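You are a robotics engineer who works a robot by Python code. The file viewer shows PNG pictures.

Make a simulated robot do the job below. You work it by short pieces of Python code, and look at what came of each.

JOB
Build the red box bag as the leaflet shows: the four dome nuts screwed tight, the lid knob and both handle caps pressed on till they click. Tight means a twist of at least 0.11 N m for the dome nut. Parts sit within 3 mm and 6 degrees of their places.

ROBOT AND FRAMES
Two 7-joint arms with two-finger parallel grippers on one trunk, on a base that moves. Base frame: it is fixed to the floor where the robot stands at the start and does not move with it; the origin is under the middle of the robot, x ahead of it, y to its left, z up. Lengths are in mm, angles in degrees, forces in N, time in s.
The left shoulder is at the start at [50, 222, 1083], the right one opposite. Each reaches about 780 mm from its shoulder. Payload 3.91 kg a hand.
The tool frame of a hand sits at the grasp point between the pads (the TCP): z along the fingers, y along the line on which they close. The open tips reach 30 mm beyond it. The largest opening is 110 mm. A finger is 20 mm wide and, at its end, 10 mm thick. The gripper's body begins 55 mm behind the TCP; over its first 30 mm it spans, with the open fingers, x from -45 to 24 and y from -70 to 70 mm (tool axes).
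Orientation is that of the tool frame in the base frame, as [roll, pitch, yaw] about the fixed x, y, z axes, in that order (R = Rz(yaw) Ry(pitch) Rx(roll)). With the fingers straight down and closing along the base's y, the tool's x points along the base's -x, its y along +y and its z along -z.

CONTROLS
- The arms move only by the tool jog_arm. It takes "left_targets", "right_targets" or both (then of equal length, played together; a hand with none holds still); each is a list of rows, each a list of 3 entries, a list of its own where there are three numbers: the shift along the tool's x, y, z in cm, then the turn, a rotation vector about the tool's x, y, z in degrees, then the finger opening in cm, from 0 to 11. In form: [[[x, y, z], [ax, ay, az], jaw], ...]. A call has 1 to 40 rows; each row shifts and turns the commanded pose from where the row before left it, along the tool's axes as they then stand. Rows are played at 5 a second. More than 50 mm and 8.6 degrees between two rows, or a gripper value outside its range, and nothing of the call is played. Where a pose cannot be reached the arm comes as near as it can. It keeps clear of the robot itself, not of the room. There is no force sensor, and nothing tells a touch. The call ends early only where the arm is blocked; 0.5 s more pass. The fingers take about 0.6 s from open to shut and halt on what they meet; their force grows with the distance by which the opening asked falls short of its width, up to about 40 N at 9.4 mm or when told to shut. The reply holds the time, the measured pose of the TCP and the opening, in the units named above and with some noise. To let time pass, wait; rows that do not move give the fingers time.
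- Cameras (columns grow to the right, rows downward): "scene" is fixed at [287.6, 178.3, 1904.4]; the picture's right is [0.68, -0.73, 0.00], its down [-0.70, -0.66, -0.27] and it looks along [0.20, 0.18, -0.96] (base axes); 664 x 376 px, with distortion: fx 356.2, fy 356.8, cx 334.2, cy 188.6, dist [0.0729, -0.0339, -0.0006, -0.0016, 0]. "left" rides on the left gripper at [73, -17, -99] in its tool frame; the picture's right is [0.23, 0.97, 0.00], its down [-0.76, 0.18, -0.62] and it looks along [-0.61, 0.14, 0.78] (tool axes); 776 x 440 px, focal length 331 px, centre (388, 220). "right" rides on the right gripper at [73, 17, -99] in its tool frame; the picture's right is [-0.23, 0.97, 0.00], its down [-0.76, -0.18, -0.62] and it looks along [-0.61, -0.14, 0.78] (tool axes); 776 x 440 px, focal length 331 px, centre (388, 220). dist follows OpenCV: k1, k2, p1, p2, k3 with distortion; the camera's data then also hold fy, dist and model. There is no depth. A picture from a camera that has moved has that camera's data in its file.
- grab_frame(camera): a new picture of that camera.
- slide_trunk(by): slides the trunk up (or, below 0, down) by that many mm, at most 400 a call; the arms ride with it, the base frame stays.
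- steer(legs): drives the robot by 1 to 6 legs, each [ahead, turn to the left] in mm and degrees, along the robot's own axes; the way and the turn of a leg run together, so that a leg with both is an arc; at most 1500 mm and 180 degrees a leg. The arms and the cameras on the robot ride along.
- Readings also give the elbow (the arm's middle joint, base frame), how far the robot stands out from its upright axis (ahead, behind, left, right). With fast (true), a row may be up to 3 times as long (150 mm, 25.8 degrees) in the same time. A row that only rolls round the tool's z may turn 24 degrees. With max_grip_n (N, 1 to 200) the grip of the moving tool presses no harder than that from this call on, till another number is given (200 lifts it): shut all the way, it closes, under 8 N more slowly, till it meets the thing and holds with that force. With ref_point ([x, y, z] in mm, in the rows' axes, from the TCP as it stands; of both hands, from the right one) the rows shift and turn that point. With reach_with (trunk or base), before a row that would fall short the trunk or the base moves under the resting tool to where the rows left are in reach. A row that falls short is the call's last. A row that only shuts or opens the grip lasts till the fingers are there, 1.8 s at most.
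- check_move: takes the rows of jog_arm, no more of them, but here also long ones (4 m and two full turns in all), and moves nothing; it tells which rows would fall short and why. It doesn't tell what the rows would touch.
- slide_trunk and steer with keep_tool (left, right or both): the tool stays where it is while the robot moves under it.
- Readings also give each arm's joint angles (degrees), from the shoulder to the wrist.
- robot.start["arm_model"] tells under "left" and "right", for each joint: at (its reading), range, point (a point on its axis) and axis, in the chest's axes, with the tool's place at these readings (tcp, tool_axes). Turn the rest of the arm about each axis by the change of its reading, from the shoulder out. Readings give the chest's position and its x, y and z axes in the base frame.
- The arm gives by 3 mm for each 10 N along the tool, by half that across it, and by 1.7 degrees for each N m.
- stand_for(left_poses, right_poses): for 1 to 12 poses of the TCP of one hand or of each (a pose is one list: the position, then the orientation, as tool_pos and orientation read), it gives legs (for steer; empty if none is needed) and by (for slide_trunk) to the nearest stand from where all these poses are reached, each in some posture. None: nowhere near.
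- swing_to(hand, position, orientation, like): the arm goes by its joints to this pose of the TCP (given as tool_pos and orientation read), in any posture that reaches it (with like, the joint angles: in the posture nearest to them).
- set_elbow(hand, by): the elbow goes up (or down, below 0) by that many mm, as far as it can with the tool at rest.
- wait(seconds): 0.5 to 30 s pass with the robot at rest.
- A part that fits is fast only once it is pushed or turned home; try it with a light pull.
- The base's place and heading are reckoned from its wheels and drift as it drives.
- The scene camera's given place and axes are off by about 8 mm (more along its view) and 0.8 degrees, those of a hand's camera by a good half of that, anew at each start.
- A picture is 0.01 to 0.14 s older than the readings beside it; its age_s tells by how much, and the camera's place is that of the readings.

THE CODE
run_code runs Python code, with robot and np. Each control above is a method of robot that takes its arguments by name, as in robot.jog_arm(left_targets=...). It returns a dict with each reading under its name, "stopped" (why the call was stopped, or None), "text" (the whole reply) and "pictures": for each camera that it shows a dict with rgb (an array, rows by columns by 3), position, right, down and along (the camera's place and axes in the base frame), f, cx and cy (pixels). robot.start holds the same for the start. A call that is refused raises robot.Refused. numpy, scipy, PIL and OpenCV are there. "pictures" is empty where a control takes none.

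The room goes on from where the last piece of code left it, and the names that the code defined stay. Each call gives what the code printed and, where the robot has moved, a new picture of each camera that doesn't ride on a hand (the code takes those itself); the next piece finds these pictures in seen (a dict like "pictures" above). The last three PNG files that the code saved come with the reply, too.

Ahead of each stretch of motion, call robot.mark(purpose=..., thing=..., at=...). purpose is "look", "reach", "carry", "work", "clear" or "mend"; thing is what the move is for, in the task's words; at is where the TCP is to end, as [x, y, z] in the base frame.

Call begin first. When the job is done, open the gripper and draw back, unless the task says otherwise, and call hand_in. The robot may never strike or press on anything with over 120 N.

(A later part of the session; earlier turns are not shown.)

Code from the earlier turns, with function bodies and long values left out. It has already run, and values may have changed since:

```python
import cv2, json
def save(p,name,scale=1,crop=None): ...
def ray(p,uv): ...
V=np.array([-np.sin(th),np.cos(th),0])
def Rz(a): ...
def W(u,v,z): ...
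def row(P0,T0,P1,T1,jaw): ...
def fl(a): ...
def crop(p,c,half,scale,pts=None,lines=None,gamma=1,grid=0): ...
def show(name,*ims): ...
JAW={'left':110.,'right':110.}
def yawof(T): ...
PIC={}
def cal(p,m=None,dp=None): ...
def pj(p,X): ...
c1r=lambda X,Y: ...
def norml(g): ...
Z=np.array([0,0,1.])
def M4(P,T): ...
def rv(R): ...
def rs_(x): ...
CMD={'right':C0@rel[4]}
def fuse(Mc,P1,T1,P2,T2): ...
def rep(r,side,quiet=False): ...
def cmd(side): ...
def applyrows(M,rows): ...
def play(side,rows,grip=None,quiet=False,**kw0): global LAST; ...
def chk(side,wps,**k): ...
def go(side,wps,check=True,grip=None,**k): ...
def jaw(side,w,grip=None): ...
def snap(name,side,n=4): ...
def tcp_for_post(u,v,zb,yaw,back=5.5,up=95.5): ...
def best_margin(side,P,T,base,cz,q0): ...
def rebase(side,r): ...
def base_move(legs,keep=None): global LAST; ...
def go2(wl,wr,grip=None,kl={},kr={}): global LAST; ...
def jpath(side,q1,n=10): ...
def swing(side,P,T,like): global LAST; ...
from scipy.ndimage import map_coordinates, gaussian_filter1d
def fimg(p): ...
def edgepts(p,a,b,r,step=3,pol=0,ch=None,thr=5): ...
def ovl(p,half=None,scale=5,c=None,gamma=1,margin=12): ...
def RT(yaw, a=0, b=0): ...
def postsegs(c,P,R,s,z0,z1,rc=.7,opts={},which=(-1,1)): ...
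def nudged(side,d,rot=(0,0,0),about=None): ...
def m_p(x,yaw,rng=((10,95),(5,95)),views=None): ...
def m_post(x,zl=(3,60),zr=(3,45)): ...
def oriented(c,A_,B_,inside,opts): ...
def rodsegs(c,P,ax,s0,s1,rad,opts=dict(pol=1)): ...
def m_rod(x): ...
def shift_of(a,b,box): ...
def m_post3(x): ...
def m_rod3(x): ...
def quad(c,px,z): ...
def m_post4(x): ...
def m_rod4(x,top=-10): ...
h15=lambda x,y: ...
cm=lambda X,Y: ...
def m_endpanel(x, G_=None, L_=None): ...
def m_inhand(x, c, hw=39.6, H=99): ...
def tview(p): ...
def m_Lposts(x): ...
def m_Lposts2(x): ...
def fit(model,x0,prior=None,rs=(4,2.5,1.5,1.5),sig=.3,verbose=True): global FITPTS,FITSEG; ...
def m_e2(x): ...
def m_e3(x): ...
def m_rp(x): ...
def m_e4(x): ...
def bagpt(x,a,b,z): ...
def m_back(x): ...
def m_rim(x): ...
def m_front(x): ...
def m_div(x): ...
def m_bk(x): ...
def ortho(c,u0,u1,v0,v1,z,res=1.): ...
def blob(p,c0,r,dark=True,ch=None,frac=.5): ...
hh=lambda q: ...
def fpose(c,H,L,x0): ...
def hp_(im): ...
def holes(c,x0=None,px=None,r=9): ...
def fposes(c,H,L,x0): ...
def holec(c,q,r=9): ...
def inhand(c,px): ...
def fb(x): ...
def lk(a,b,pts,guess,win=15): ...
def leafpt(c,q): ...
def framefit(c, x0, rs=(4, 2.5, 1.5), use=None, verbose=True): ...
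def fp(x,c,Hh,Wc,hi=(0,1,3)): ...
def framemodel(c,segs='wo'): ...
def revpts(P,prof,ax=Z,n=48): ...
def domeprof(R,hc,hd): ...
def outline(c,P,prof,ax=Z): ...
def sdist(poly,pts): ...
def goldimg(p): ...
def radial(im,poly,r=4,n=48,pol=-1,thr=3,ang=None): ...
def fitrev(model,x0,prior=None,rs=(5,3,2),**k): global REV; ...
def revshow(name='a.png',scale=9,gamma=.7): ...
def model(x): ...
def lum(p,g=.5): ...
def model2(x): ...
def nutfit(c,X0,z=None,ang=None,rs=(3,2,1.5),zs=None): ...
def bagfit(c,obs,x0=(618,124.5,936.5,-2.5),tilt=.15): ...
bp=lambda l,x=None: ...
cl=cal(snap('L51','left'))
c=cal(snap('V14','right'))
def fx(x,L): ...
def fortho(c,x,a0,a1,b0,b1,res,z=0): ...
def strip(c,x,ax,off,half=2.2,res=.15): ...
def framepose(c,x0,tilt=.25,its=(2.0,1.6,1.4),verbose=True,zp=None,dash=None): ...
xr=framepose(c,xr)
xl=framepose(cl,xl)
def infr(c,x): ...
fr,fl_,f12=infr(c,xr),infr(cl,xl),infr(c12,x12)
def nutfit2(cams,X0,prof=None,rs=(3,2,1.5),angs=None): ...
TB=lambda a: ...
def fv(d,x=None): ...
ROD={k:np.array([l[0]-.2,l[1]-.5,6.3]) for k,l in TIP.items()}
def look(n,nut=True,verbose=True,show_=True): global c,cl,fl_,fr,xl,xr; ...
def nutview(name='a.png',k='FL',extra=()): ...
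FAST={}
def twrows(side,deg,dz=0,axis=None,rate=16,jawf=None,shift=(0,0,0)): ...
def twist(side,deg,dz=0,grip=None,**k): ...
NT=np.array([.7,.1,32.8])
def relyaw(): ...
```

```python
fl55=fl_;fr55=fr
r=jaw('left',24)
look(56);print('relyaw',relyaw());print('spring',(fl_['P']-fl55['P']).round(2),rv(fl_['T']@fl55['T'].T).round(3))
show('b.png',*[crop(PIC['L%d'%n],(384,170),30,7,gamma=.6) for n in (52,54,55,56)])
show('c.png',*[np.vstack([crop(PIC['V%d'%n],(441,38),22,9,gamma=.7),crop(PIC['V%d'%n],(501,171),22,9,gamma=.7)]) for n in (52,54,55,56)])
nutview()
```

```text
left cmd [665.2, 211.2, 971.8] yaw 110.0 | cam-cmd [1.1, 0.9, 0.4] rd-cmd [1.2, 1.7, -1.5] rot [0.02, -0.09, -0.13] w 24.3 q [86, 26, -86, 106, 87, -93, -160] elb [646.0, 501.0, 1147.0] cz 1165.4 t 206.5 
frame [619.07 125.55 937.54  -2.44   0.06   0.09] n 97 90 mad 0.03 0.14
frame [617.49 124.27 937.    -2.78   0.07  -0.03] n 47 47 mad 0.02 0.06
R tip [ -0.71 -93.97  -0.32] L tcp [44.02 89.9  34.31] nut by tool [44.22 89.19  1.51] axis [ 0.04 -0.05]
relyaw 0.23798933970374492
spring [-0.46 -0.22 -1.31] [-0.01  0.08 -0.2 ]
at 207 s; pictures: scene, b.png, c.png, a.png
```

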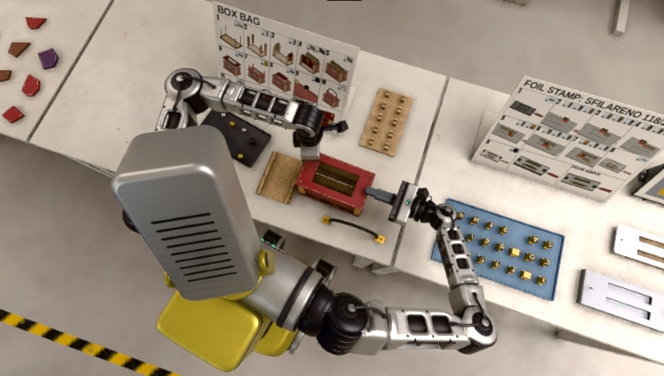

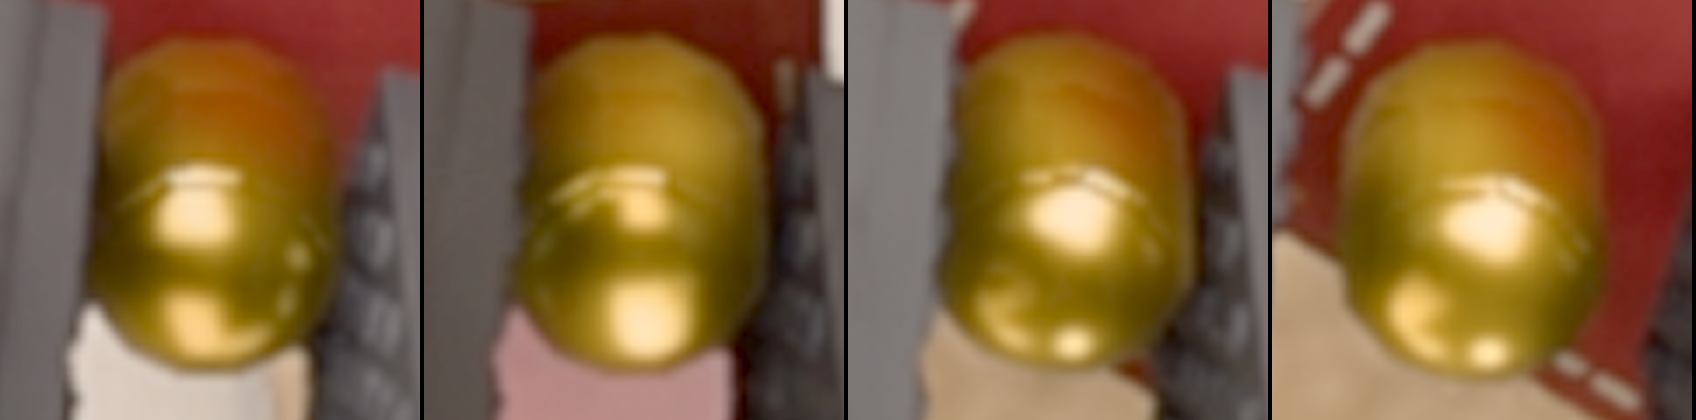

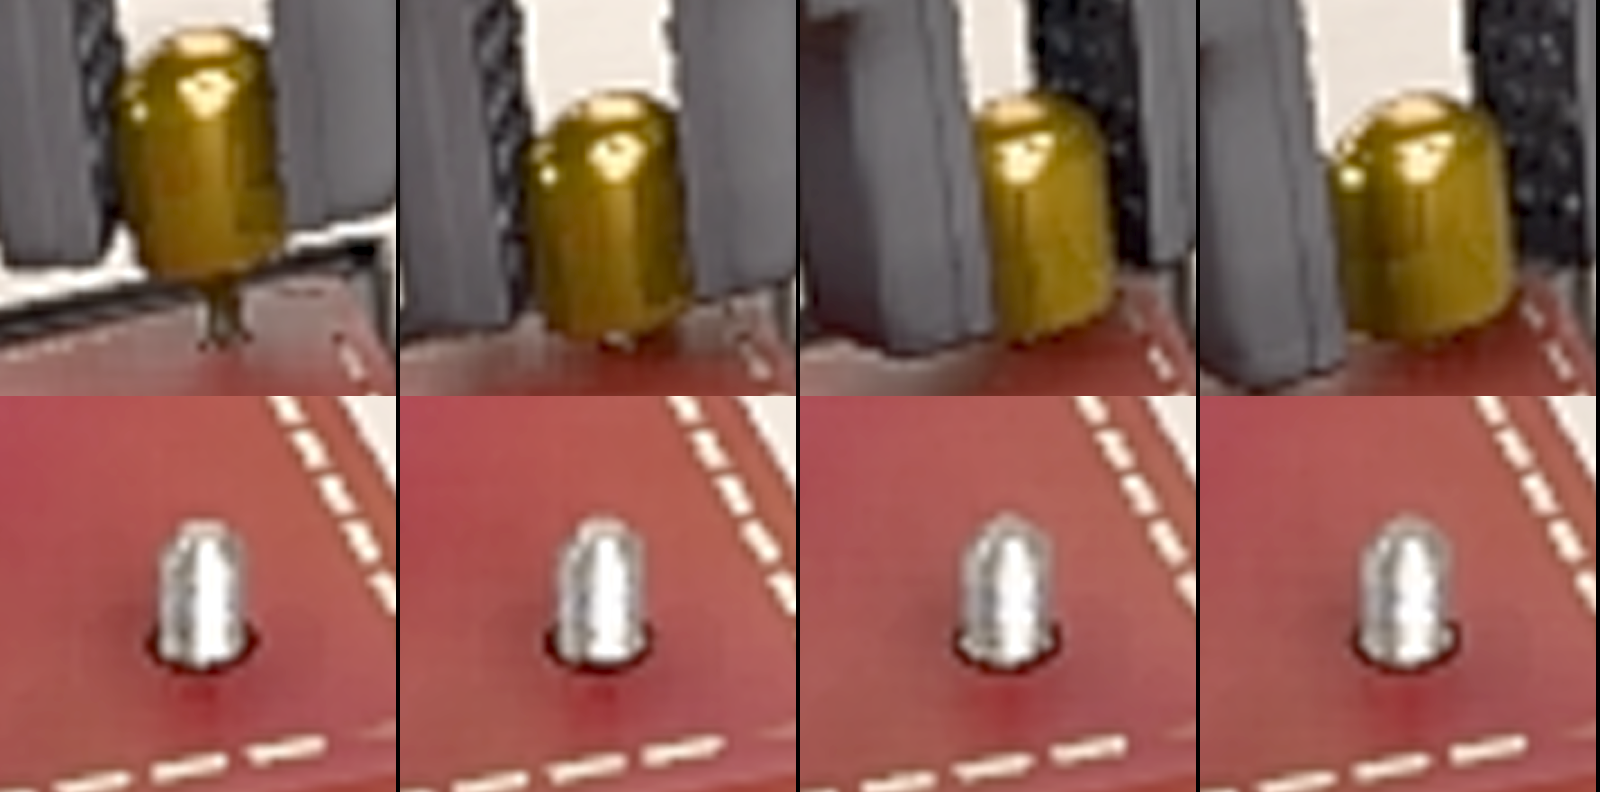

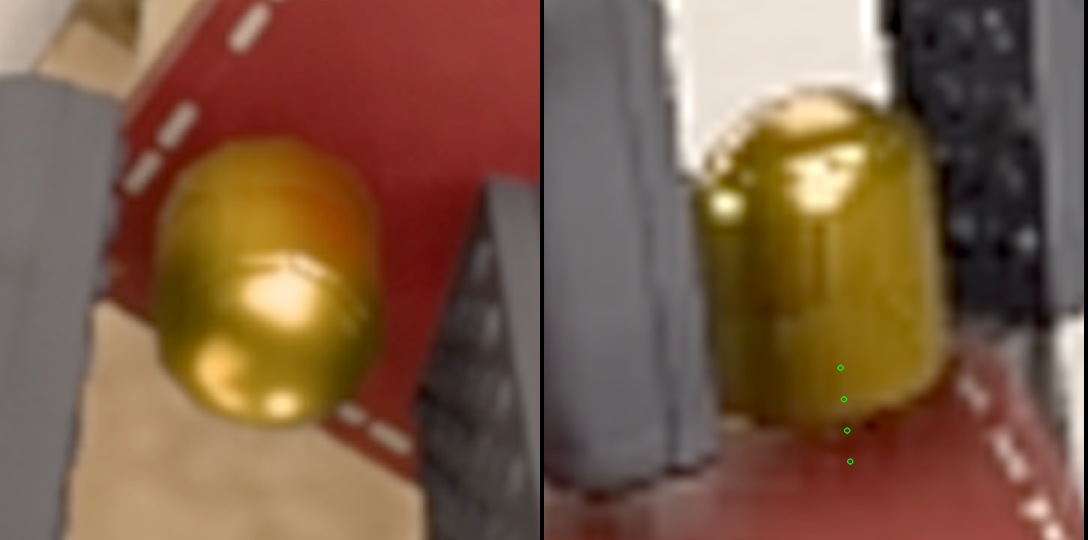

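```python
def leafortho(c_,v0,v1,s0,s1,res):
    up=W(np.sin(np.radians(30)),0,np.cos(np.radians(30)));o=W(790,0,821)
    ss,vv=np.meshgrid(np.arange(s1,s0,-res),np.arange(v1,v0,-res),indexing='ij');q=pj(c_,o+ss[...,None]*up+vv[...,None]*V).astype(np.float32)
    return cv2.remap(c_['rgb'],q[...,0],q[...,1],cv2.INTER_CUBIC)
show('a.png',leafortho(cal(PIC['L44']),250,390,85,185,.15),leafortho(cal(PIC['F']),250,390,85,185,.15))
show('b.png',leafortho(cal(PIC['L45']),500,620,5,105,.12),leafortho(cal(PIC['L51']),340,470,5,105,.12))
```

```text
at 207 s; pictures: a.png
```

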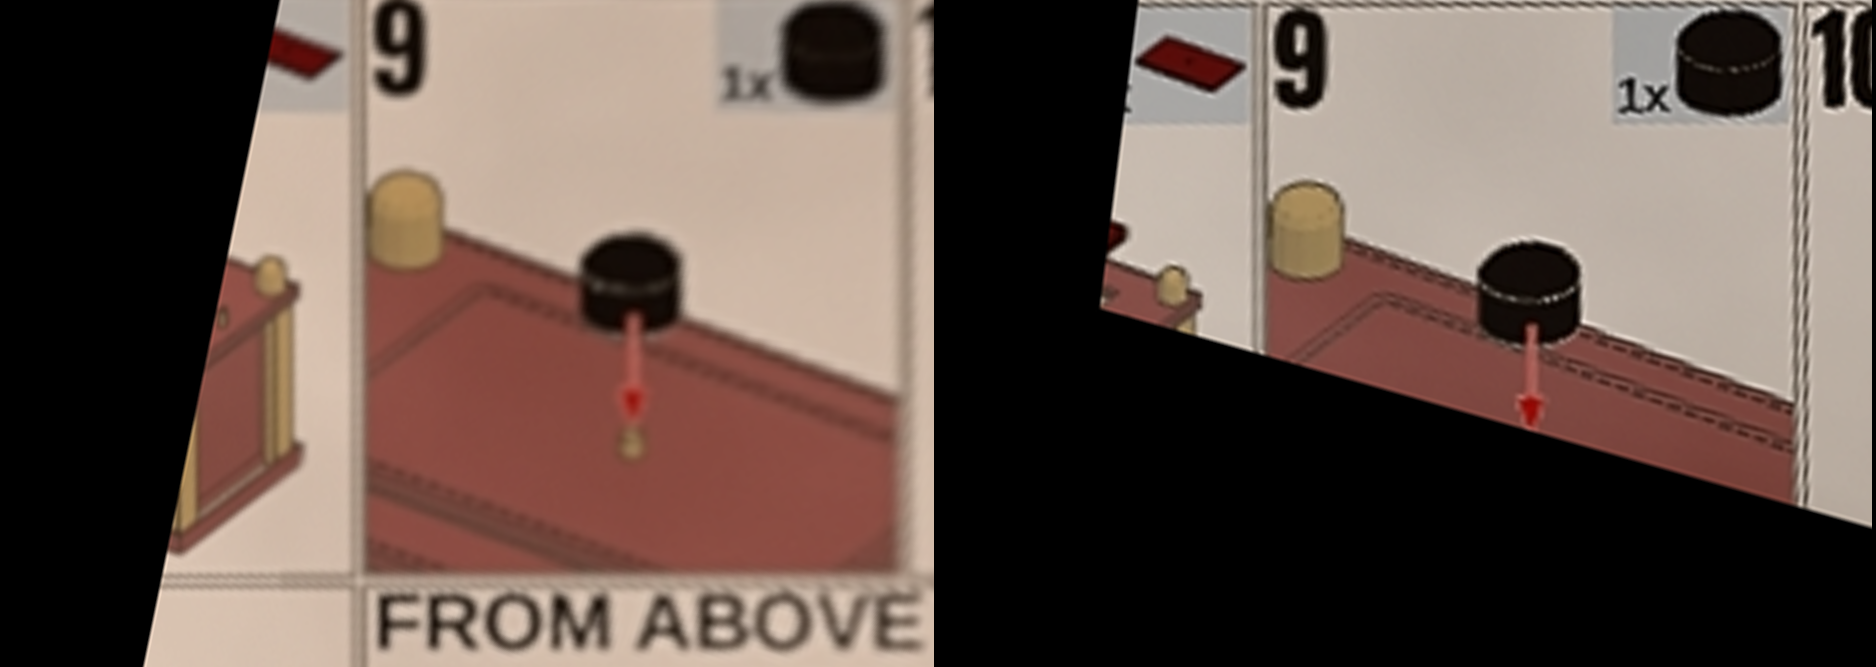

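```python
robot.mark(purpose='mend',thing='first dome nut',at=fl(cmd('left')[0]))
P1,T1=nudged('left',fv((.45,.2,1.2)))
r=play('left',[row(*cmd('left'),P1,T1,0)]+[[[0,0,0],[0,0,0],0]],grip=10)
if r['left_gripper_width']>15.8: r=jaw('left',0)
look(57);print('relyaw',relyaw())
r=twist('left',-75,-.3,rate=12)
look(58);print('relyaw',relyaw())
show('b.png',*[crop(PIC['L%d'%n],(384,170),30,7,gamma=.6) for n in (55,56,57,58)])
show('c.png',*[crop(PIC['V%d'%n],(441,38),22,10,gamma=.7) for n in (54,56,57,58)])
```

```text
left cmd [665.7, 211.4, 973.0] yaw 110.0 | cam-cmd [0.3, 2.0, 0.8] rd-cmd [1.0, 1.2, -0.6] rot [-0.0, -0.08, 0.39] w 15.3 q [86, 26, -86, 106, 87, -93, -160] elb [644.0, 502.0, 1149.0] cz 1165.4 t 207.4 
frame [619.2  125.61 937.51  -2.49   0.06   0.1 ] n 96 83 mad 0.03 0.11
frame [617.07 124.12 936.8   -2.91   0.08  -0.  ] n 48 48 mad 0.01 0.07
R tip [ -0.76 -94.03  -0.29] L tcp [44.42 90.47 36.07] nut by tool [44.64 89.74  3.28] axis [ 0.06 -0.08]
relyaw 0.7306411849327503
left cmd [665.1, 210.7, 973.3] yaw -175.0 | cam-cmd [0.0, 1.8, 0.9] rd-cmd [0.6, 0.4, 0.1] rot [-0.16, -0.24, 0.52] w 15.1 q [85, 26, -85, 106, 86, -94, -84] elb [645.0, 497.0, 1143.0] cz 1163.9 t 209.4 
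frame [619.08 125.72 937.47  -2.49   0.04   0.08] n 94 87 mad 0.03 0.1
frame [617.22 124.04 936.95  -2.82   0.02   0.02] n 46 46 mad 0.03 0.1
R tip [ -0.63 -94.14  -0.28] L tcp [43.73 89.47 36.56] nut by tool [44.56 89.4   3.76] axis [ 0.22 -0.13]
relyaw 0.7445451871594173
at 209 s; pictures: scene, b.png, c.png
```

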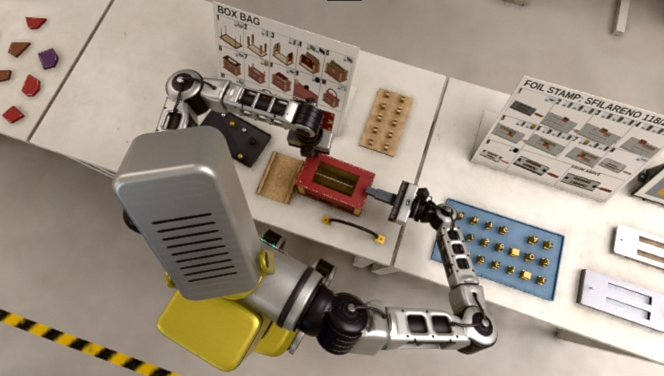

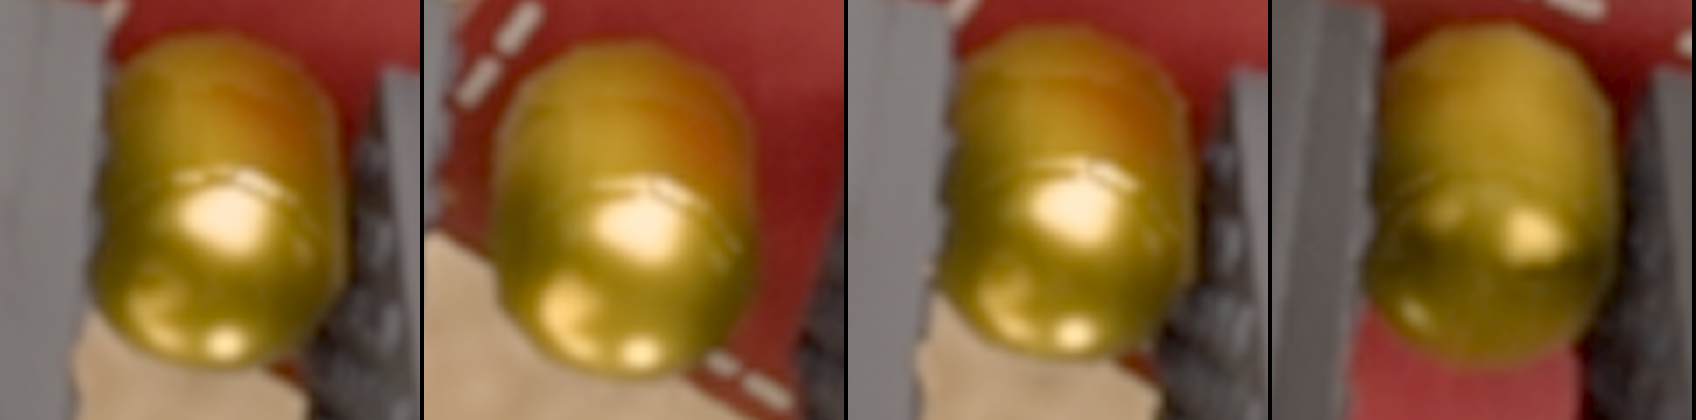

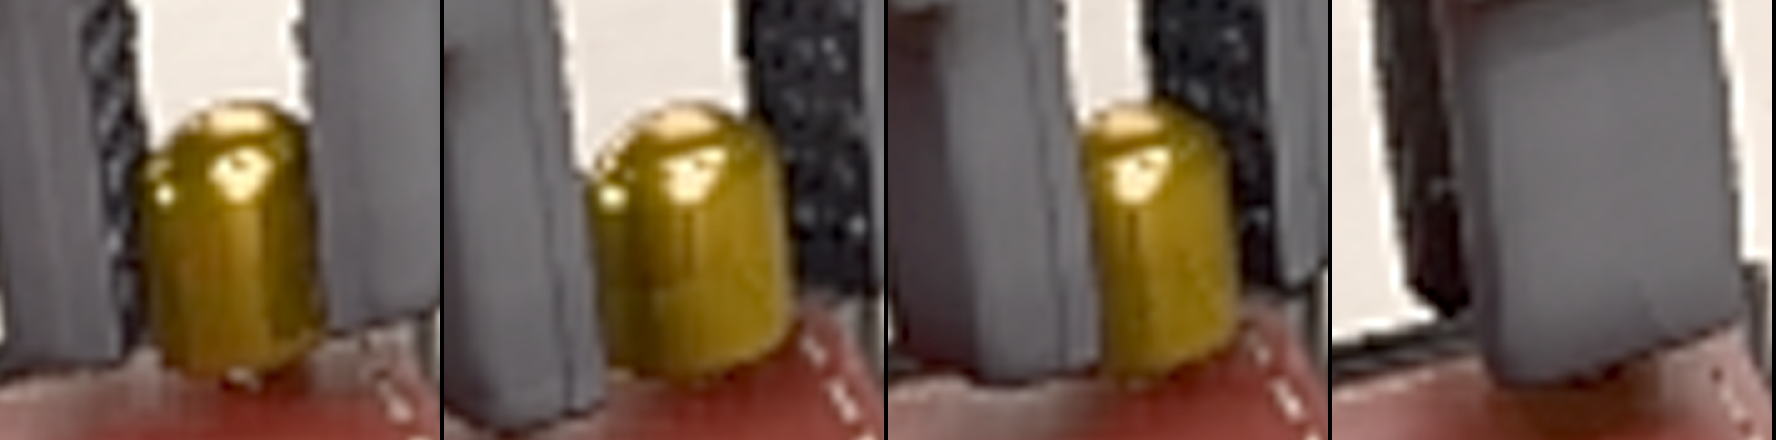

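```python
def unwrap(p,X,z,r0=5.5,r1=10,a0=-80,a1=80):
    t=tview(p);aa,rr=np.meshgrid(np.radians(np.arange(a0,a1,.25)),np.arange(r1,r0,-.04))
    Q=np.stack([X[0]+rr*np.cos(aa),X[1]+rr*np.sin(aa),rr*0+z],-1);q=pj(t,Q).astype(np.float32)
    return cv2.remap(p['rgb'],q[...,0],q[...,1],cv2.INTER_CUBIC)
def enh(im):
    g=im[...,1].astype(float)**.7;g=(g-np.percentile(g,1))/(np.percentile(g,99)-np.percentile(g,1));return np.repeat((np.clip(g,0,1)*255).astype(np.uint8)[...,None],3,2)
ims=[np.hstack([enh(unwrap(PIC['L%d'%n],NT,32.8)),enh(unwrap(PIC['L%d'%n],NT,20.5,4.5,9)),enh(unwrap(PIC['L%d'%n],NT,19,5.5,10,100,260))]) for n in (49,51,52,53,54,55,57,58)]
show('a.png',np.vstack([np.pad(i,((0,4),(0,0),(0,0))) for i in ims]))
```

```text
at 209 s; pictures: a.png
```

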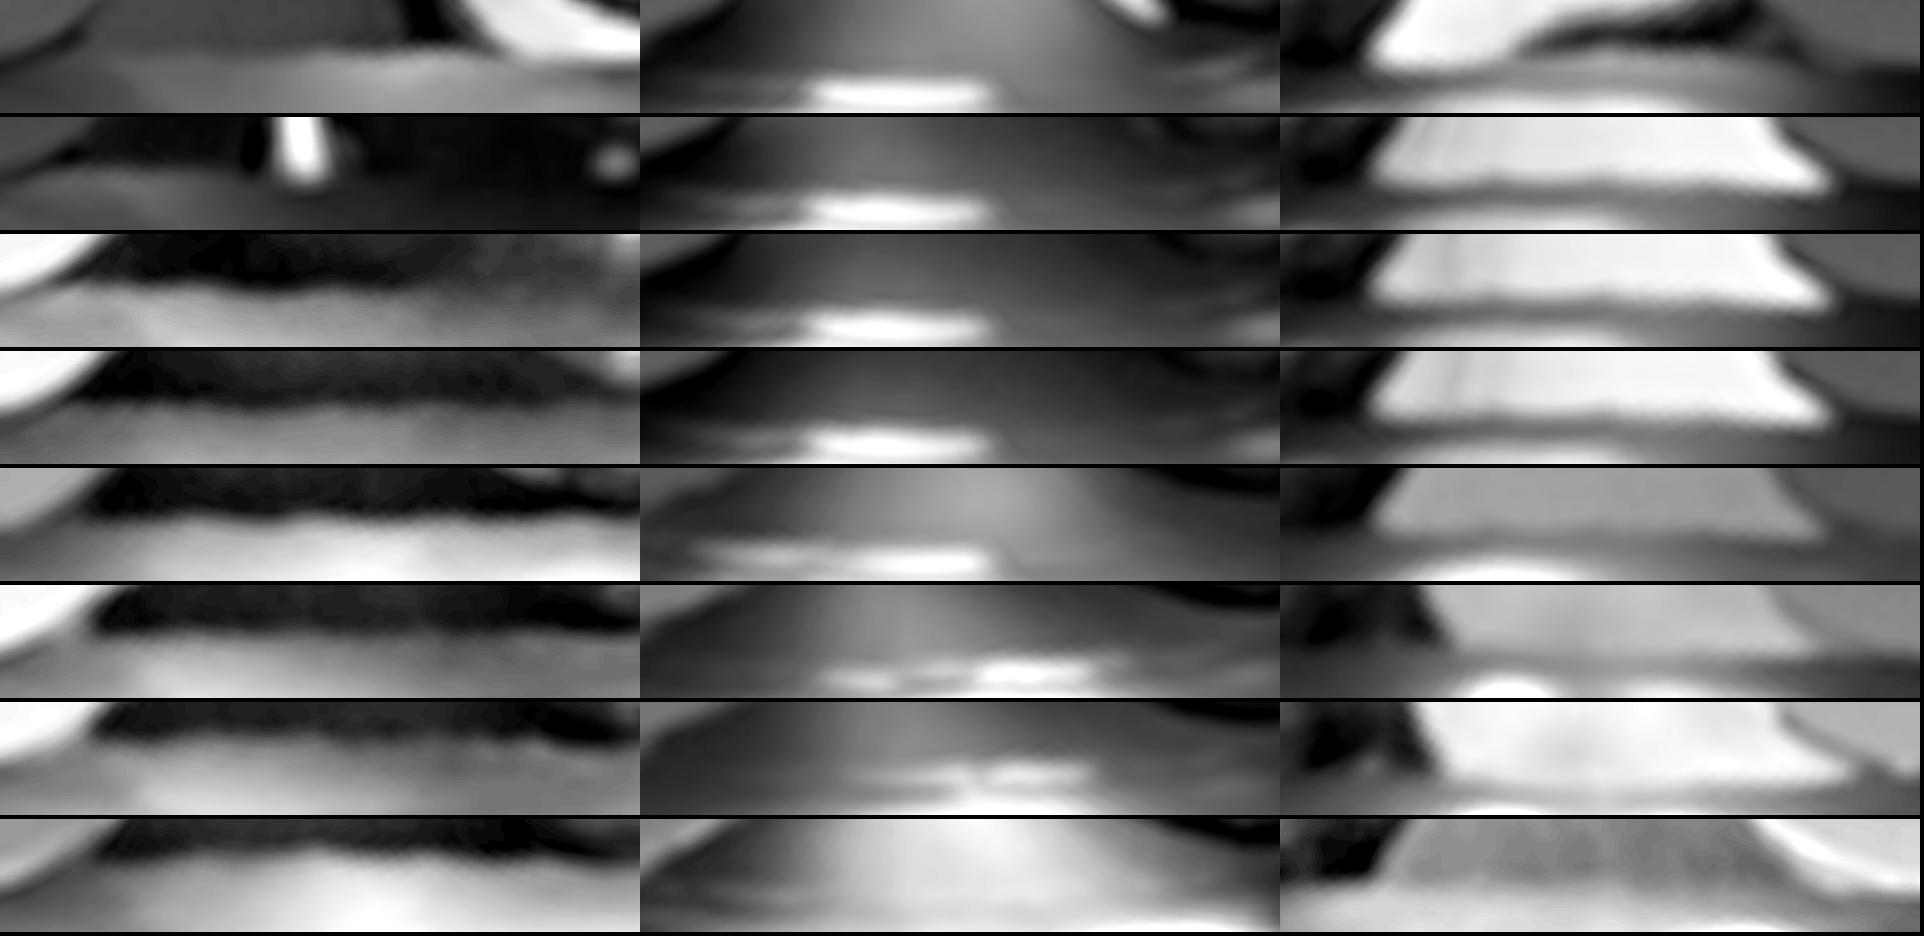

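```python
def hl(p,q,r=3):
    g=p['rgb'].astype(float)[...,2];q=np.array(q,float)
    for i in range(4):
        xs=np.arange(-r,r+.1,.25);X_,Y_=np.meshgrid(q[0]+xs,q[1]+xs);w=map_coordinates(g,[Y_,X_],order=1);w=np.maximum(w-w.max()*.45,0);q=np.array([(w*X_).sum(),(w*Y_).sum()])/w.sum()
    return q
FRS={}
for n,q in [(52,(442,26)),(53,(442.5,31)),(54,(443,33.5)),(55,(443,33.5)),(56,(443,33.5)),(57,(443,33.5))]:
    cc=cal(PIC['V%d'%n]);x_=framepose(cc,xr,verbose=False);f_=infr(cc,x_);FRS[n]=f_;a=hl(cc,q,2.5);v=ray(f_,a);X=f_['position']+v*(84.5-f_['position'][1])/v[1]
    cc=cal(PIC['L%d'%n]);y_=framepose(cc,xl,verbose=False);g_=infr(cc,y_)
    print(n,a.round(2),X.round(2),'| L tcp',g_['P'].round(2),'cmd z',PIC['L%d'%n]['cmd'][2,3].round(2),'diff',(g_['P'][2]-PIC['L%d'%n]['cmd'][2,3]+937.3).round(2))
```

```text
52 [441.67  25.67] [45.13 84.5  22.42] | L tcp [45.13 90.65 40.93] cmd z 979.67 diff -1.44
53 [442.46  31.32] [45.24 84.5  18.19] | L tcp [45.09 89.72 37.04] cmd z 974.07 diff 0.26
54 [442.65  32.96] [45.07 84.5  16.99] | L tcp [44.42 88.62 35.57] cmd z 972.87 diff -0.01
55 [443.25  33.23] [45.16 84.5  16.8 ] | L tcp [44.48 90.12 35.63] cmd z 971.77 diff 1.15
56 [443.29  33.14] [45.26 84.5  16.74] | L tcp [44.02 89.9  34.31] cmd z 971.77 diff -0.16
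57 [443.58  33.1 ] [45.3  84.5  16.74] | L tcp [44.42 90.47 36.07] cmd z 972.97 diff 0.4
at 209 s; pictures: none, as the robot has not moved
```

```python
def stroke(back,fwd,dz,grip=10,rate=22,opn=24,shift=(0,0,0)):
    M0=CMD['left'].copy();J0=JAW['left'];rows=[]
    if back:
        rows=[[[0,0,0],[0,0,0],opn/10]];JAW['left']=opn
        rb=twrows('left',-back,0,rate=rate,shift=shift);rows+=rb;CMD['left']=applyrows(M0,rb)
        rows+=[[[0,0,0],[0,0,0],0.]]
    JAW['left']=0;rows+=twrows('left',fwd,dz,rate=rate);CMD['left']=M0;JAW['left']=J0
    r=play('left',rows,grip)
    if r['stopped']: raise RuntimeError('stopped')
    return r
def nuth(k,guess,cc=None):
    f_=cc or fr;P=ROD[k]*[1,1,0];d=(f_['position']-P)*[1,1,0];d/=np.linalg.norm(d);A=P+5*d
    a=hl(f_,pj(f_,A+Z*(guess+14.3)),2.5 if k[1]=='L' else 5);v=ray(f_,a);X=f_['position']+v*((A-f_['position'])@d)/(v@d);return X[2]-14.3
robot.mark(purpose='work',thing='first dome nut',at=fl(cmd('left')[0]-Z*3))
print(nuth('FL',2.5,FRS[56]))
r=stroke(246,326,.9)
look(59);print('gap',nuth('FL',2));nutview()
```

```text
2.464499061323391
left cmd [665.7, 211.4, 972.4] yaw 105.0 | cam-cmd [1.1, 1.3, -0.6] rd-cmd [2.4, 1.6, -1.3] rot [0.04, -0.14, -0.02] w 15.7 q [87, 26, -87, 106, 87, -93, -165] elb [645.0, 498.0, 1147.0] cz 1163.6 t 217.2 
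frame [619.1  125.56 937.48  -2.57   0.04   0.08] n 96 86 mad 0.03 0.14
frame [617.13 124.86 937.18  -3.16   0.01   0.01] n 46 46 mad 0.02 0.08
R tip [ -0.52 -93.98  -0.29] L tcp [44.64 89.89 34.7 ] nut by tool [44.84 89.21  1.9 ] axis [0.12 0.03]
gap 2.1766375624308942
at 217 s; pictures: scene, a.png
```

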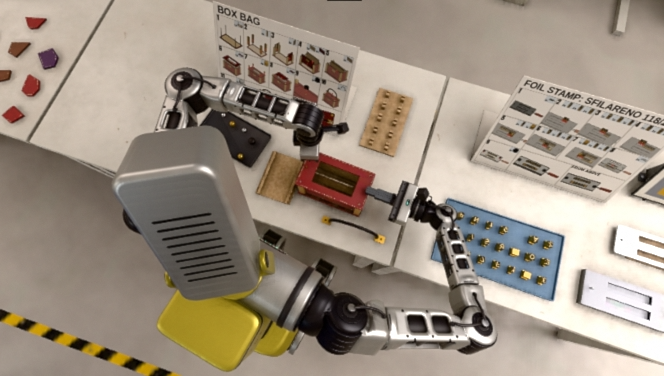

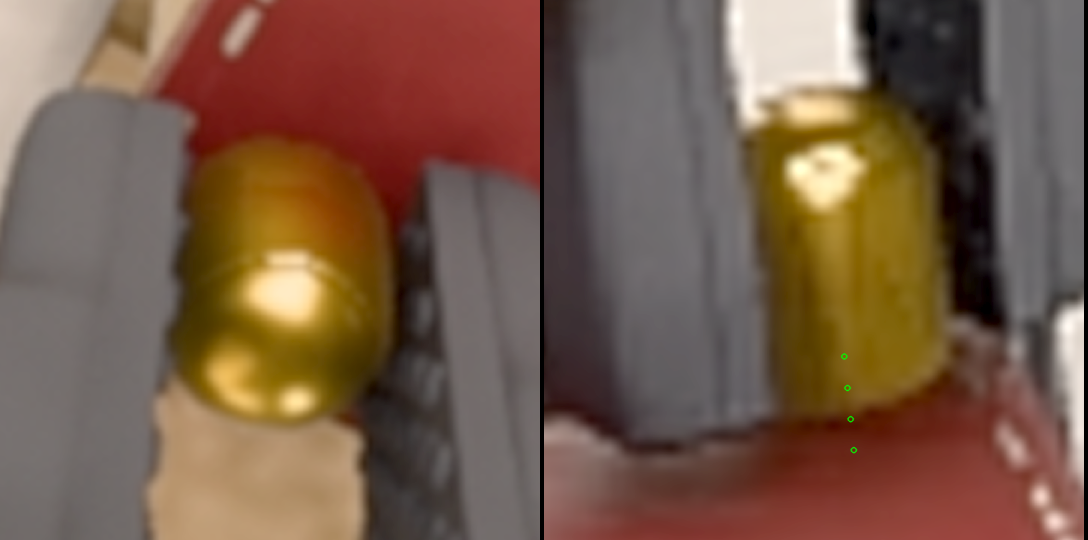

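```python
FRS[59]=fr
r=stroke(326,326,.6)
look(60);print('gap',nuth('FL',2));FRS[60]=fr
def nutstrip(f_,k,res=.06):
    P=ROD[k]*[1,1,0];d=(f_['position']-P)*[1,1,0];d/=np.linalg.norm(d);e=np.cross(Z,d)
    zz,ee=np.meshgrid(np.arange(25,-4,-res),np.arange(-12,12,res),indexing='ij');q=pj(f_,P+7.9*d+zz[...,None]*Z+ee[...,None]*e).astype(np.float32)
    im=cv2.remap(f_['rgb'],q[...,0],q[...,1],cv2.INTER_CUBIC);im=(255*(im/255.)**.7).astype(np.uint8)
    for z in range(0,24,1): y=int((25-z)/res);cv2.line(im,(0,y),(14 if z%5==0 else 6,y),(0,255,255),1);cv2.circle(im,(im.shape[1]//2,y),1,(0,255,255),-1)
    return im
show('a.png',*[nutstrip(FRS[n],'FL') for n in (54,55,59,60)])
show('b.png',*[crop(PIC['L%d'%n],(384,170),30,7,gamma=.6) for n in (55,57,59,60)])
```

```text
left cmd [665.7, 211.4, 971.8] yaw 105.0 | cam-cmd [0.6, -0.6, -0.6] rd-cmd [0.0, 0.7, -1.7] rot [0.02, -0.08, 0.1] w 15.0 q [86, 26, -86, 106, 87, -93, -165] elb [644.0, 498.0, 1144.0] cz 1166.7 t 226.0 
frame [618.57 126.   937.55  -2.42   0.08   0.07] n 97 89 mad 0.04 0.1
frame [616.86 124.1  937.64  -2.73   0.01  -0.01] n 46 46 mad 0.01 0.06
R tip [ -0.23 -94.39  -0.29] L tcp [44.81 89.61 33.52] nut by tool [44.96 88.92  0.72] axis [0.06 0.01]
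gap 1.437211335566058
at 226 s; pictures: scene, a.png, b.png
```

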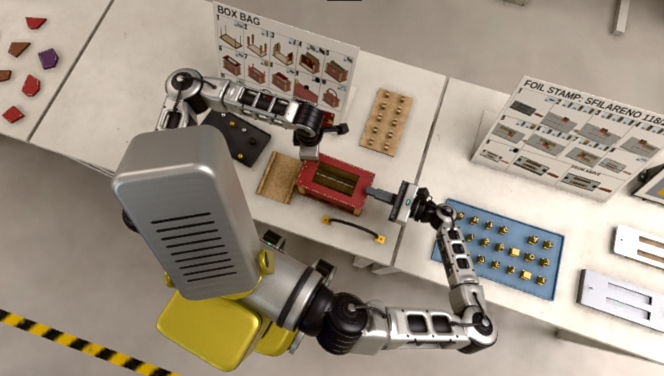

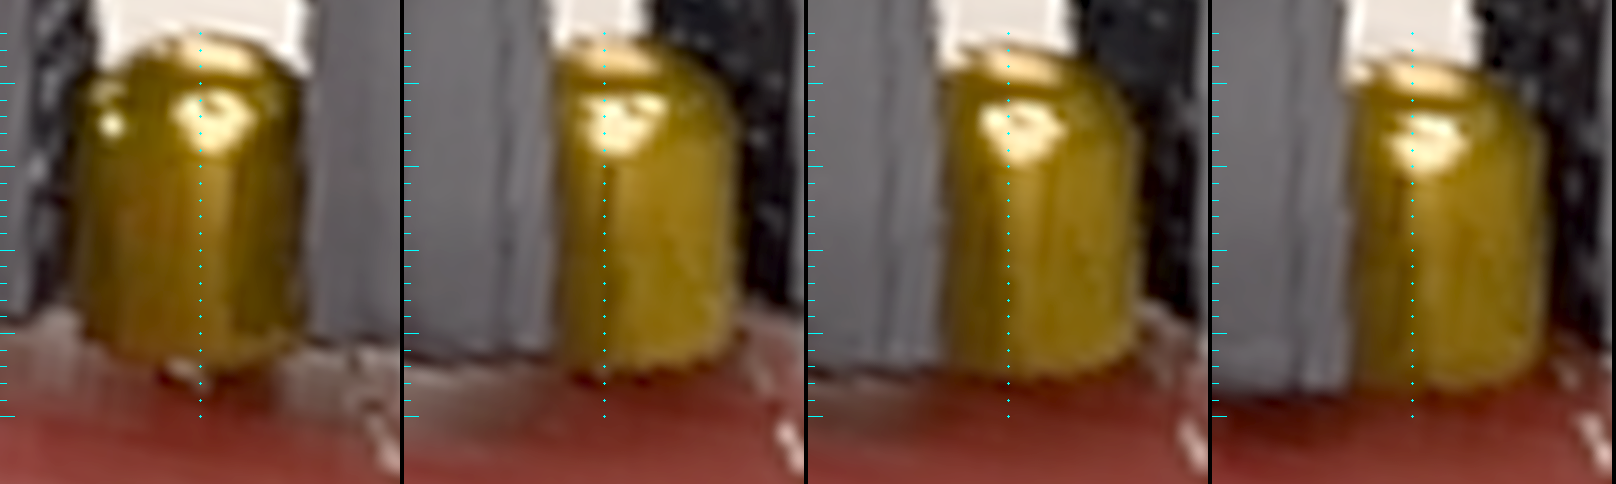

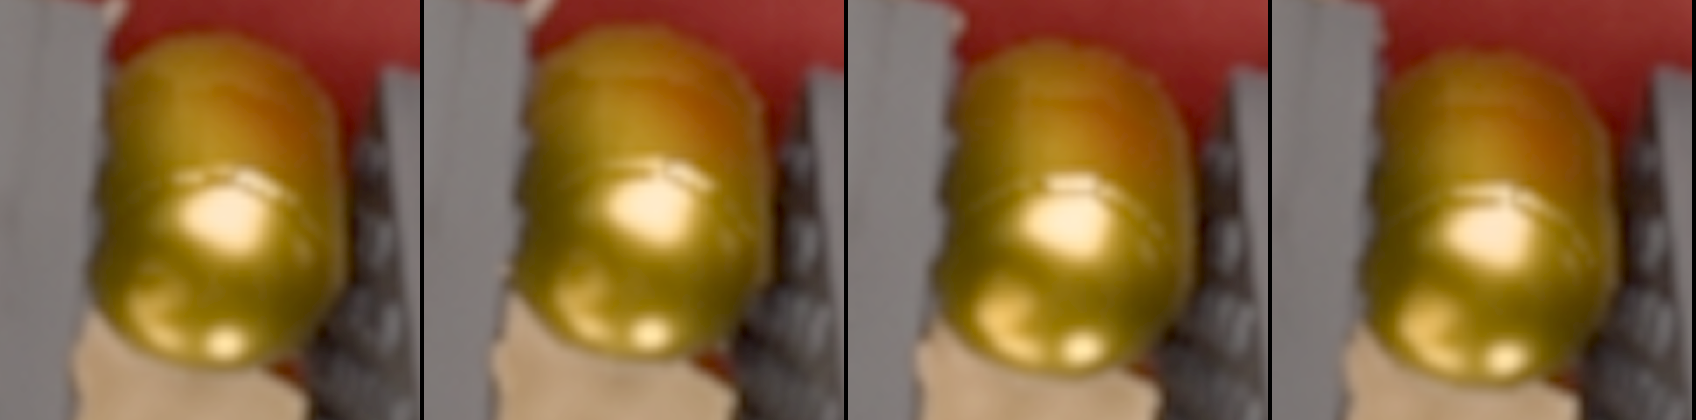

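```python
r=stroke(326,326,.6,shift=(0,0,.9))
look(61);print('gap',nuth('FL',1));FRS[61]=fr
r=stroke(326,326,.6,grip=18,shift=(0,0,.3))
look(62);print('gap',nuth('FL',.3),'relyaw',relyaw());FRS[62]=fr
show('a.png',*[nutstrip(FRS[n],'FL') for n in (59,60,61,62)])
show('b.png',*[crop(PIC['L%d'%n],(384,170),30,7,gamma=.6) for n in (59,60,61,62)])
```

```text
left cmd [665.7, 211.4, 972.1] yaw 105.0 | cam-cmd [0.1, 1.0, 1.8] rd-cmd [0.3, 1.6, 0.3] rot [-0.03, -0.19, -0.0] w 15.0 q [88, 26, -87, 106, 88, -93, -165] elb [649.0, 502.0, 1151.0] cz 1160.2 t 234.5 
frame [618.32 126.5  937.64  -2.28   0.13   0.05] n 96 90 mad 0.04 0.11
frame [616.97 124.58 936.52  -2.7    0.07   0.01] n 47 47 mad 0.02 0.06
R tip [ -0.18 -94.88  -0.3 ] L tcp [44.7  89.74 35.95] nut by tool [44.91 88.99  3.15] axis [ 0.16 -0.08]
gap 0.6862668521003705
left cmd [665.7, 211.4, 971.8] yaw 105.0 | cam-cmd [1.8, 0.3, 2.5] rd-cmd [1.5, 1.5, 2.8] rot [-0.12, 0.08, 0.1] w 14.9 q [87, 26, -86, 106, 88, -93, -165] elb [648.0, 502.0, 1150.0] cz 1163.0 t 243.1 
frame [618.73 126.47 937.62  -2.48   0.12   0.06] n 96 93 mad 0.04 0.1
frame [617.41 124.29 936.25  -2.85   0.02   0.  ] n 47 47 mad 0.02 0.07
R tip [ -0.26 -94.87  -0.3 ] L tcp [44.71 89.96 36.84] nut by tool [44.8  89.19  4.04] axis [-0.06 -0.13]
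gap 0.0850148907046524 relyaw 0.4437752509268478
at 243 s; pictures: scene, a.png, b.png
```

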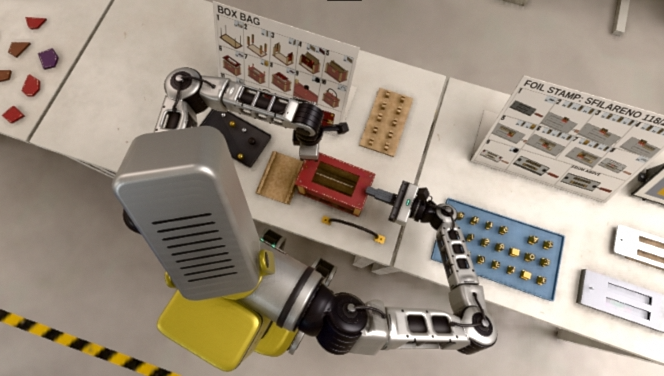

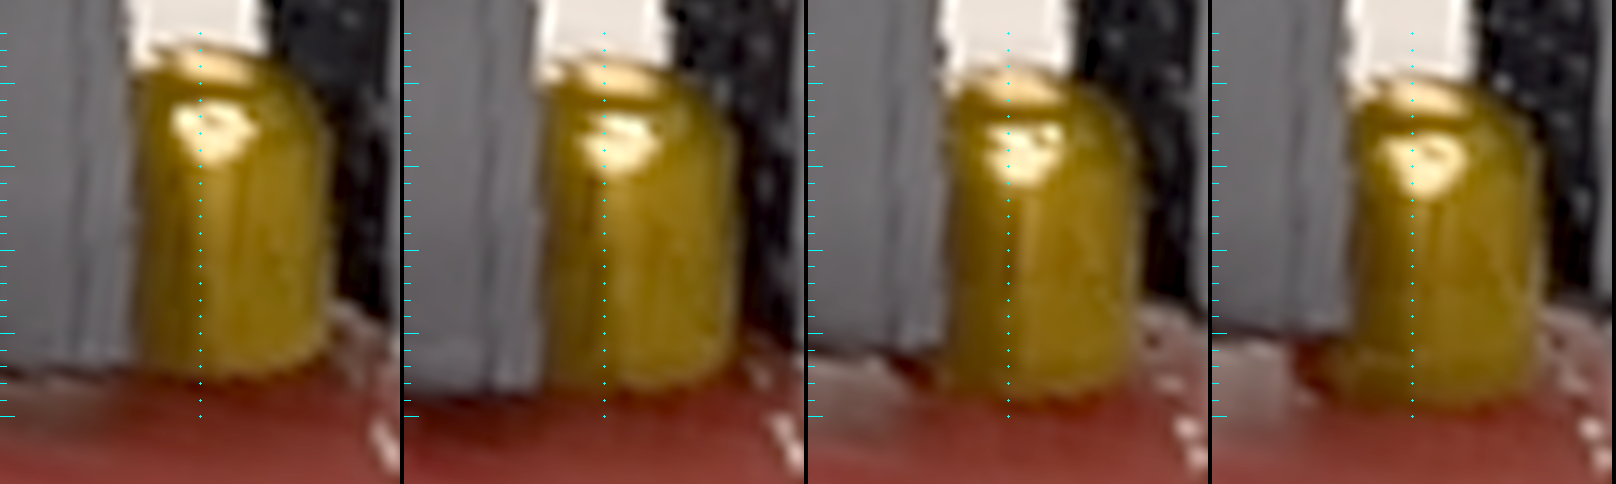

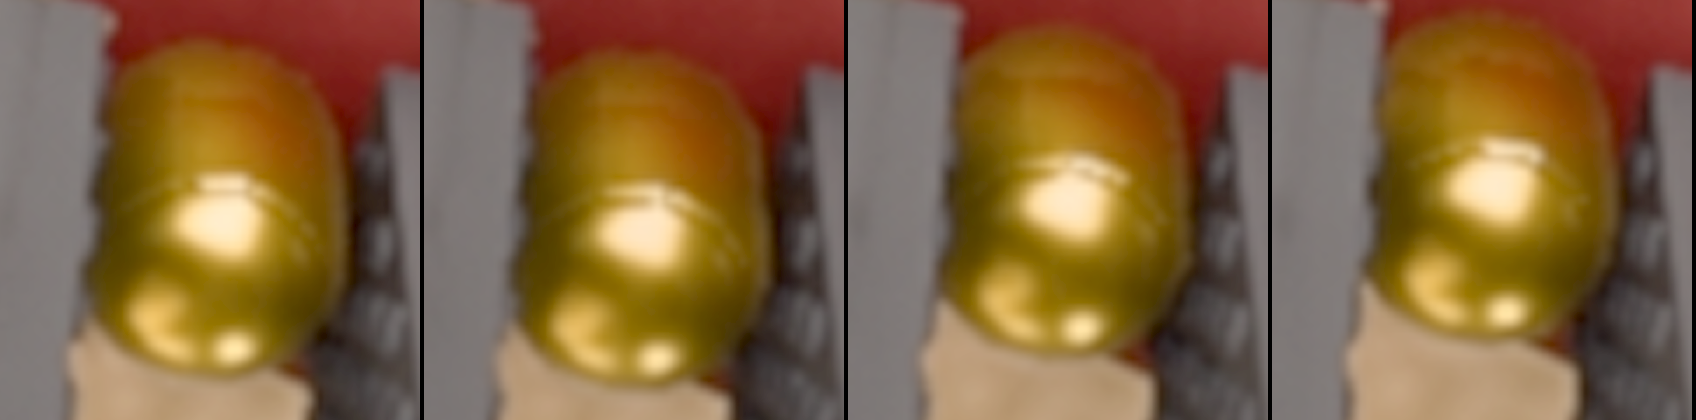

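```python
r=stroke(326,305,.2,grip=18,shift=(0,0,-.6))
look(63);print('gap',nuth('FL',0),'relyaw',relyaw());FRS[63]=fr
r=twist('left',15,0,rate=8)
look(64);print('gap',nuth('FL',0),'relyaw',relyaw());FRS[64]=fr
show('a.png',*[nutstrip(FRS[n],'FL') for n in (61,62,63,64)])
def facets(ns,zb):
    return np.vstack([np.pad(np.hstack([enh(unwrap(PIC['L%d'%n],NT,z,5.5,10.5)),enh(unwrap(PIC['L%d'%n],NT,z-12.3,4.5,9.5)),enh(unwrap(PIC['L%d'%n],NT,z-13.8,5.5,10.5,100,260))]),((0,4),(0,0),(0,0))) for n,z in zip(ns,zb)])
z_=fl_['P'][2]
show('b.png',np.vstack([facets((63,64),(z_,z_)),cv2.resize(np.hstack([crop(PIC['L%d'%n],(384,166),30,8,gamma=.6) for n in (61,62,63,64)]),(1920,480))]))
```

```text
left cmd [665.5, 211.3, 971.0] yaw 126.0 | cam-cmd [1.3, 1.6, 0.9] rd-cmd [0.8, 0.9, 1.2] rot [0.22, 0.08, 0.14] w 15.2 q [86, 26, -86, 106, 87, -93, -144] elb [647.0, 497.0, 1147.0] cz 1167.1 t 251.8 
frame [618.36 126.46 937.65  -2.27   0.13   0.05] n 94 86 mad 0.05 0.2
frame [617.05 124.99 935.97  -2.53   0.19  -0.11] n 50 49 mad 0.04 0.3
R tip [ -0.24 -94.85  -0.3 ] L tcp [45.1  89.15 35.17] nut by tool [45.36 88.53  2.37] axis [-0.18 -0.02]
gap -0.34498439537491166 relyaw 0.3795455524603426
left cmd [665.7, 211.4, 971.0] yaw 111.0 | cam-cmd [0.5, 0.6, 1.7] rd-cmd [0.7, 0.7, 1.3] rot [0.11, 0.15, 0.31] w 15.2 q [85, 26, -86, 106, 87, -93, -159] elb [647.0, 497.0, 1147.0] cz 1167.1 t 252.7 
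frame [618.62 126.2  937.67  -2.35   0.15   0.09] n 96 92 mad 0.04 0.17
frame [616.76 124.93 936.02  -2.69   0.13  -0.  ] n 48 48 mad 0.03 0.34
R tip [ -0.37 -94.6   -0.29] L tcp [45.09 89.08 35.5 ] nut by tool [45.21 88.37  2.7 ] axis [-0.12 -0.05]
gap -0.18164734823057316 relyaw 0.5882580845564576
at 253 s; pictures: scene, a.png, b.png
```

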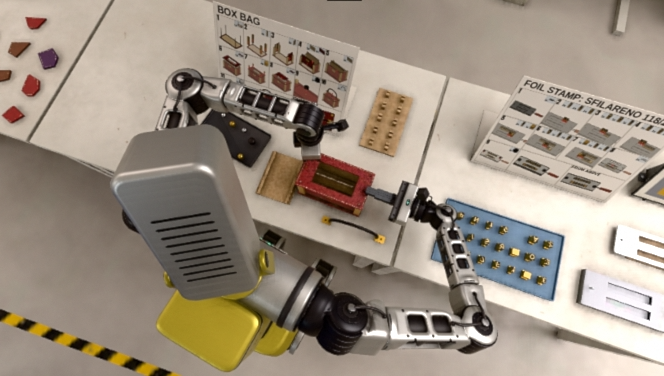

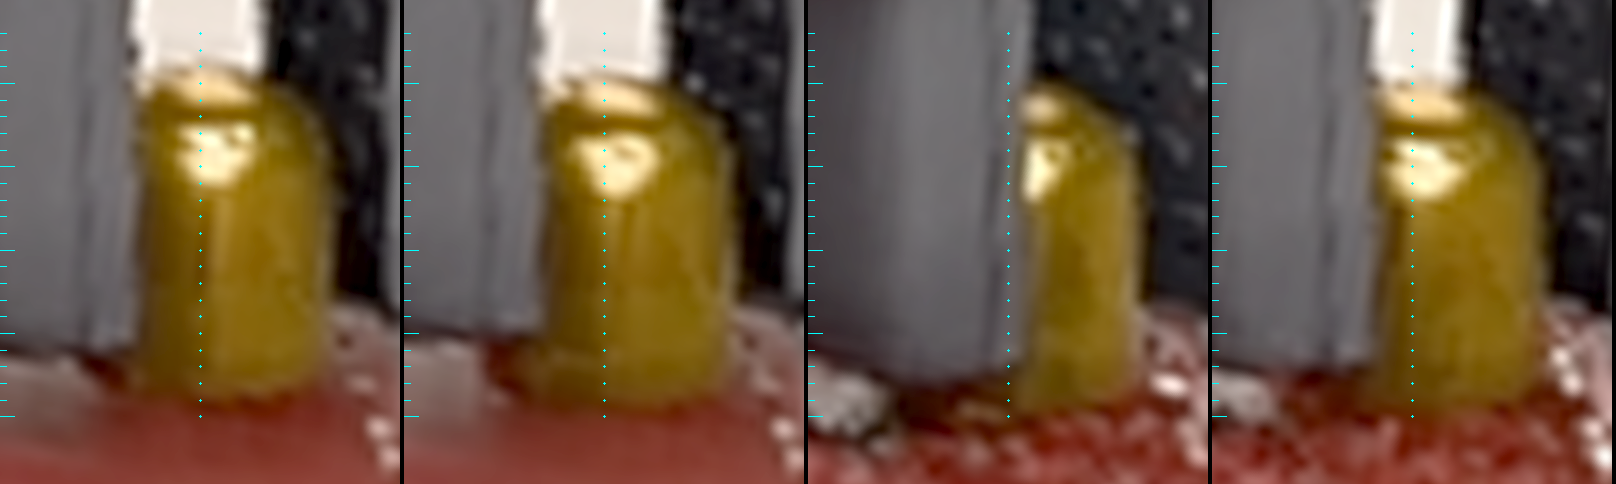

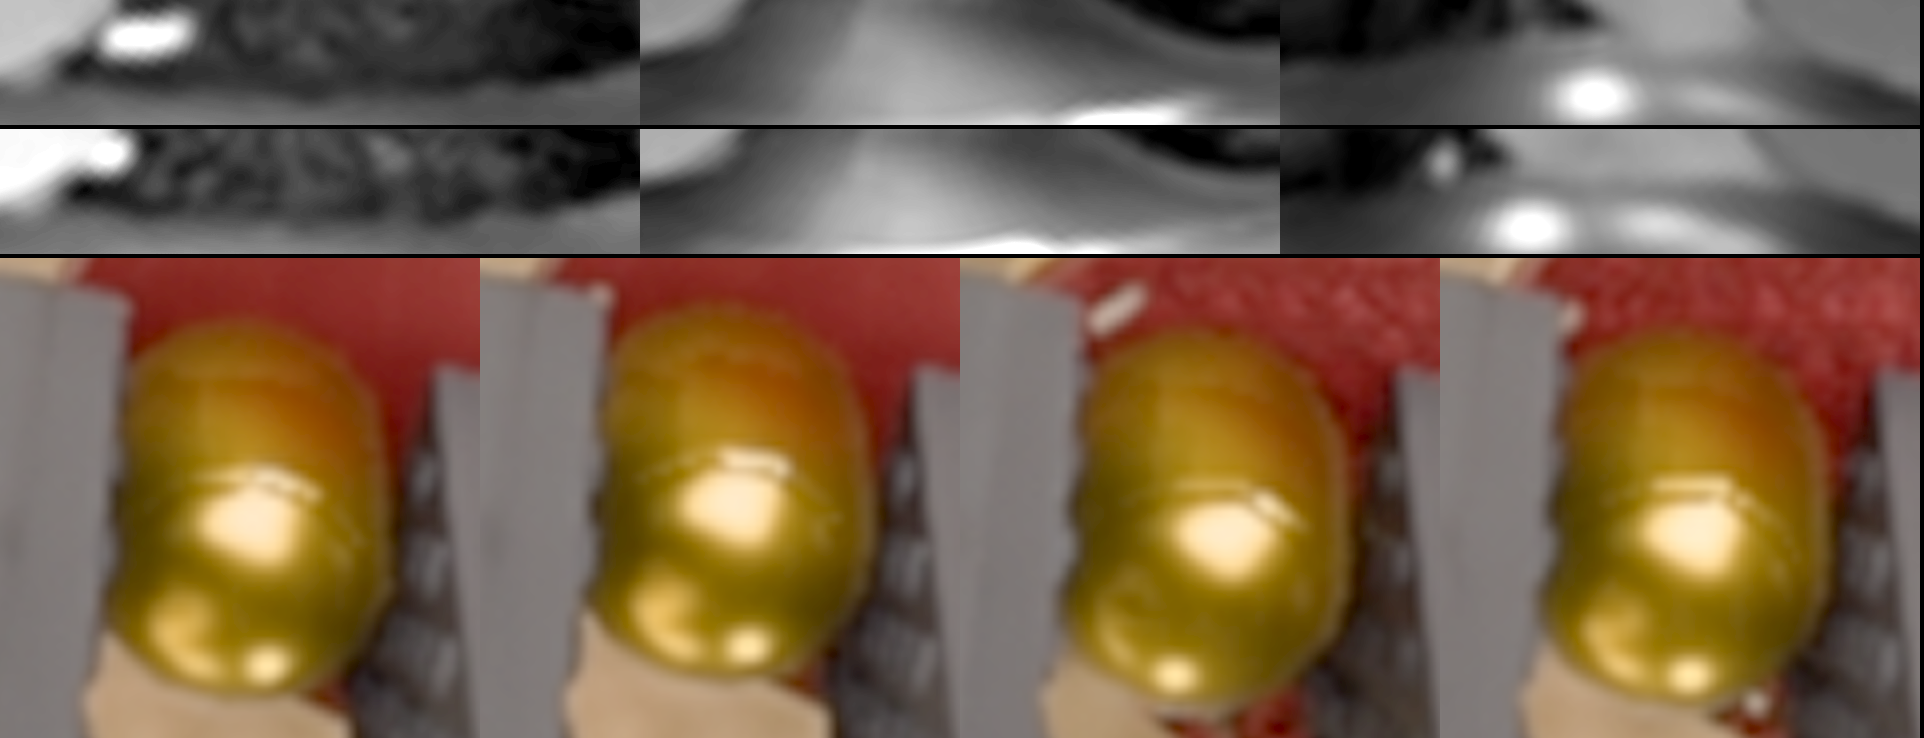

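```python
def release(n,w=24):
    f0=fl_;x0=xr.copy();r0=fr
    r=jaw('left',w);look(n,verbose=False)
    print('spring',(fl_['P']-f0['P']).round(2),rv(fl_['T']@f0['T'].T).round(3),'frame vs right hand',rv(fr['T']@r0['T'].T).round(3))
release(65);FRS[65]=fr;print('gap',nuth('FL',0))
show('a.png',np.vstack([np.hstack([crop(PIC['L%d'%n],(384,166),30,8,gamma=.6) for n in (63,64,65)])]))
save(c,'r.png',2)
```

```text
left cmd [665.7, 211.4, 971.0] yaw 111.0 | cam-cmd [1.8, 0.4, 1.0] rd-cmd [0.5, 1.1, 1.7] rot [0.09, 0.13, 0.22] w 24.2 q [86, 26, -86, 106, 87, -93, -159] elb [647.0, 497.0, 1147.0] cz 1167.2 t 254.2 
R tip [ -0.61 -94.65  -0.3 ] L tcp [44.72 89.24 36.13] nut by tool [44.84 88.6   3.33] axis [-0.12  0.07]
spring [-0.37  0.16  0.64] [ 0.12  0.01 -0.04] frame vs right hand [ 0.08 -0.06 -0.01]
gap -0.15259222634222525
at 254 s; pictures: scene, a.png, r.png
```

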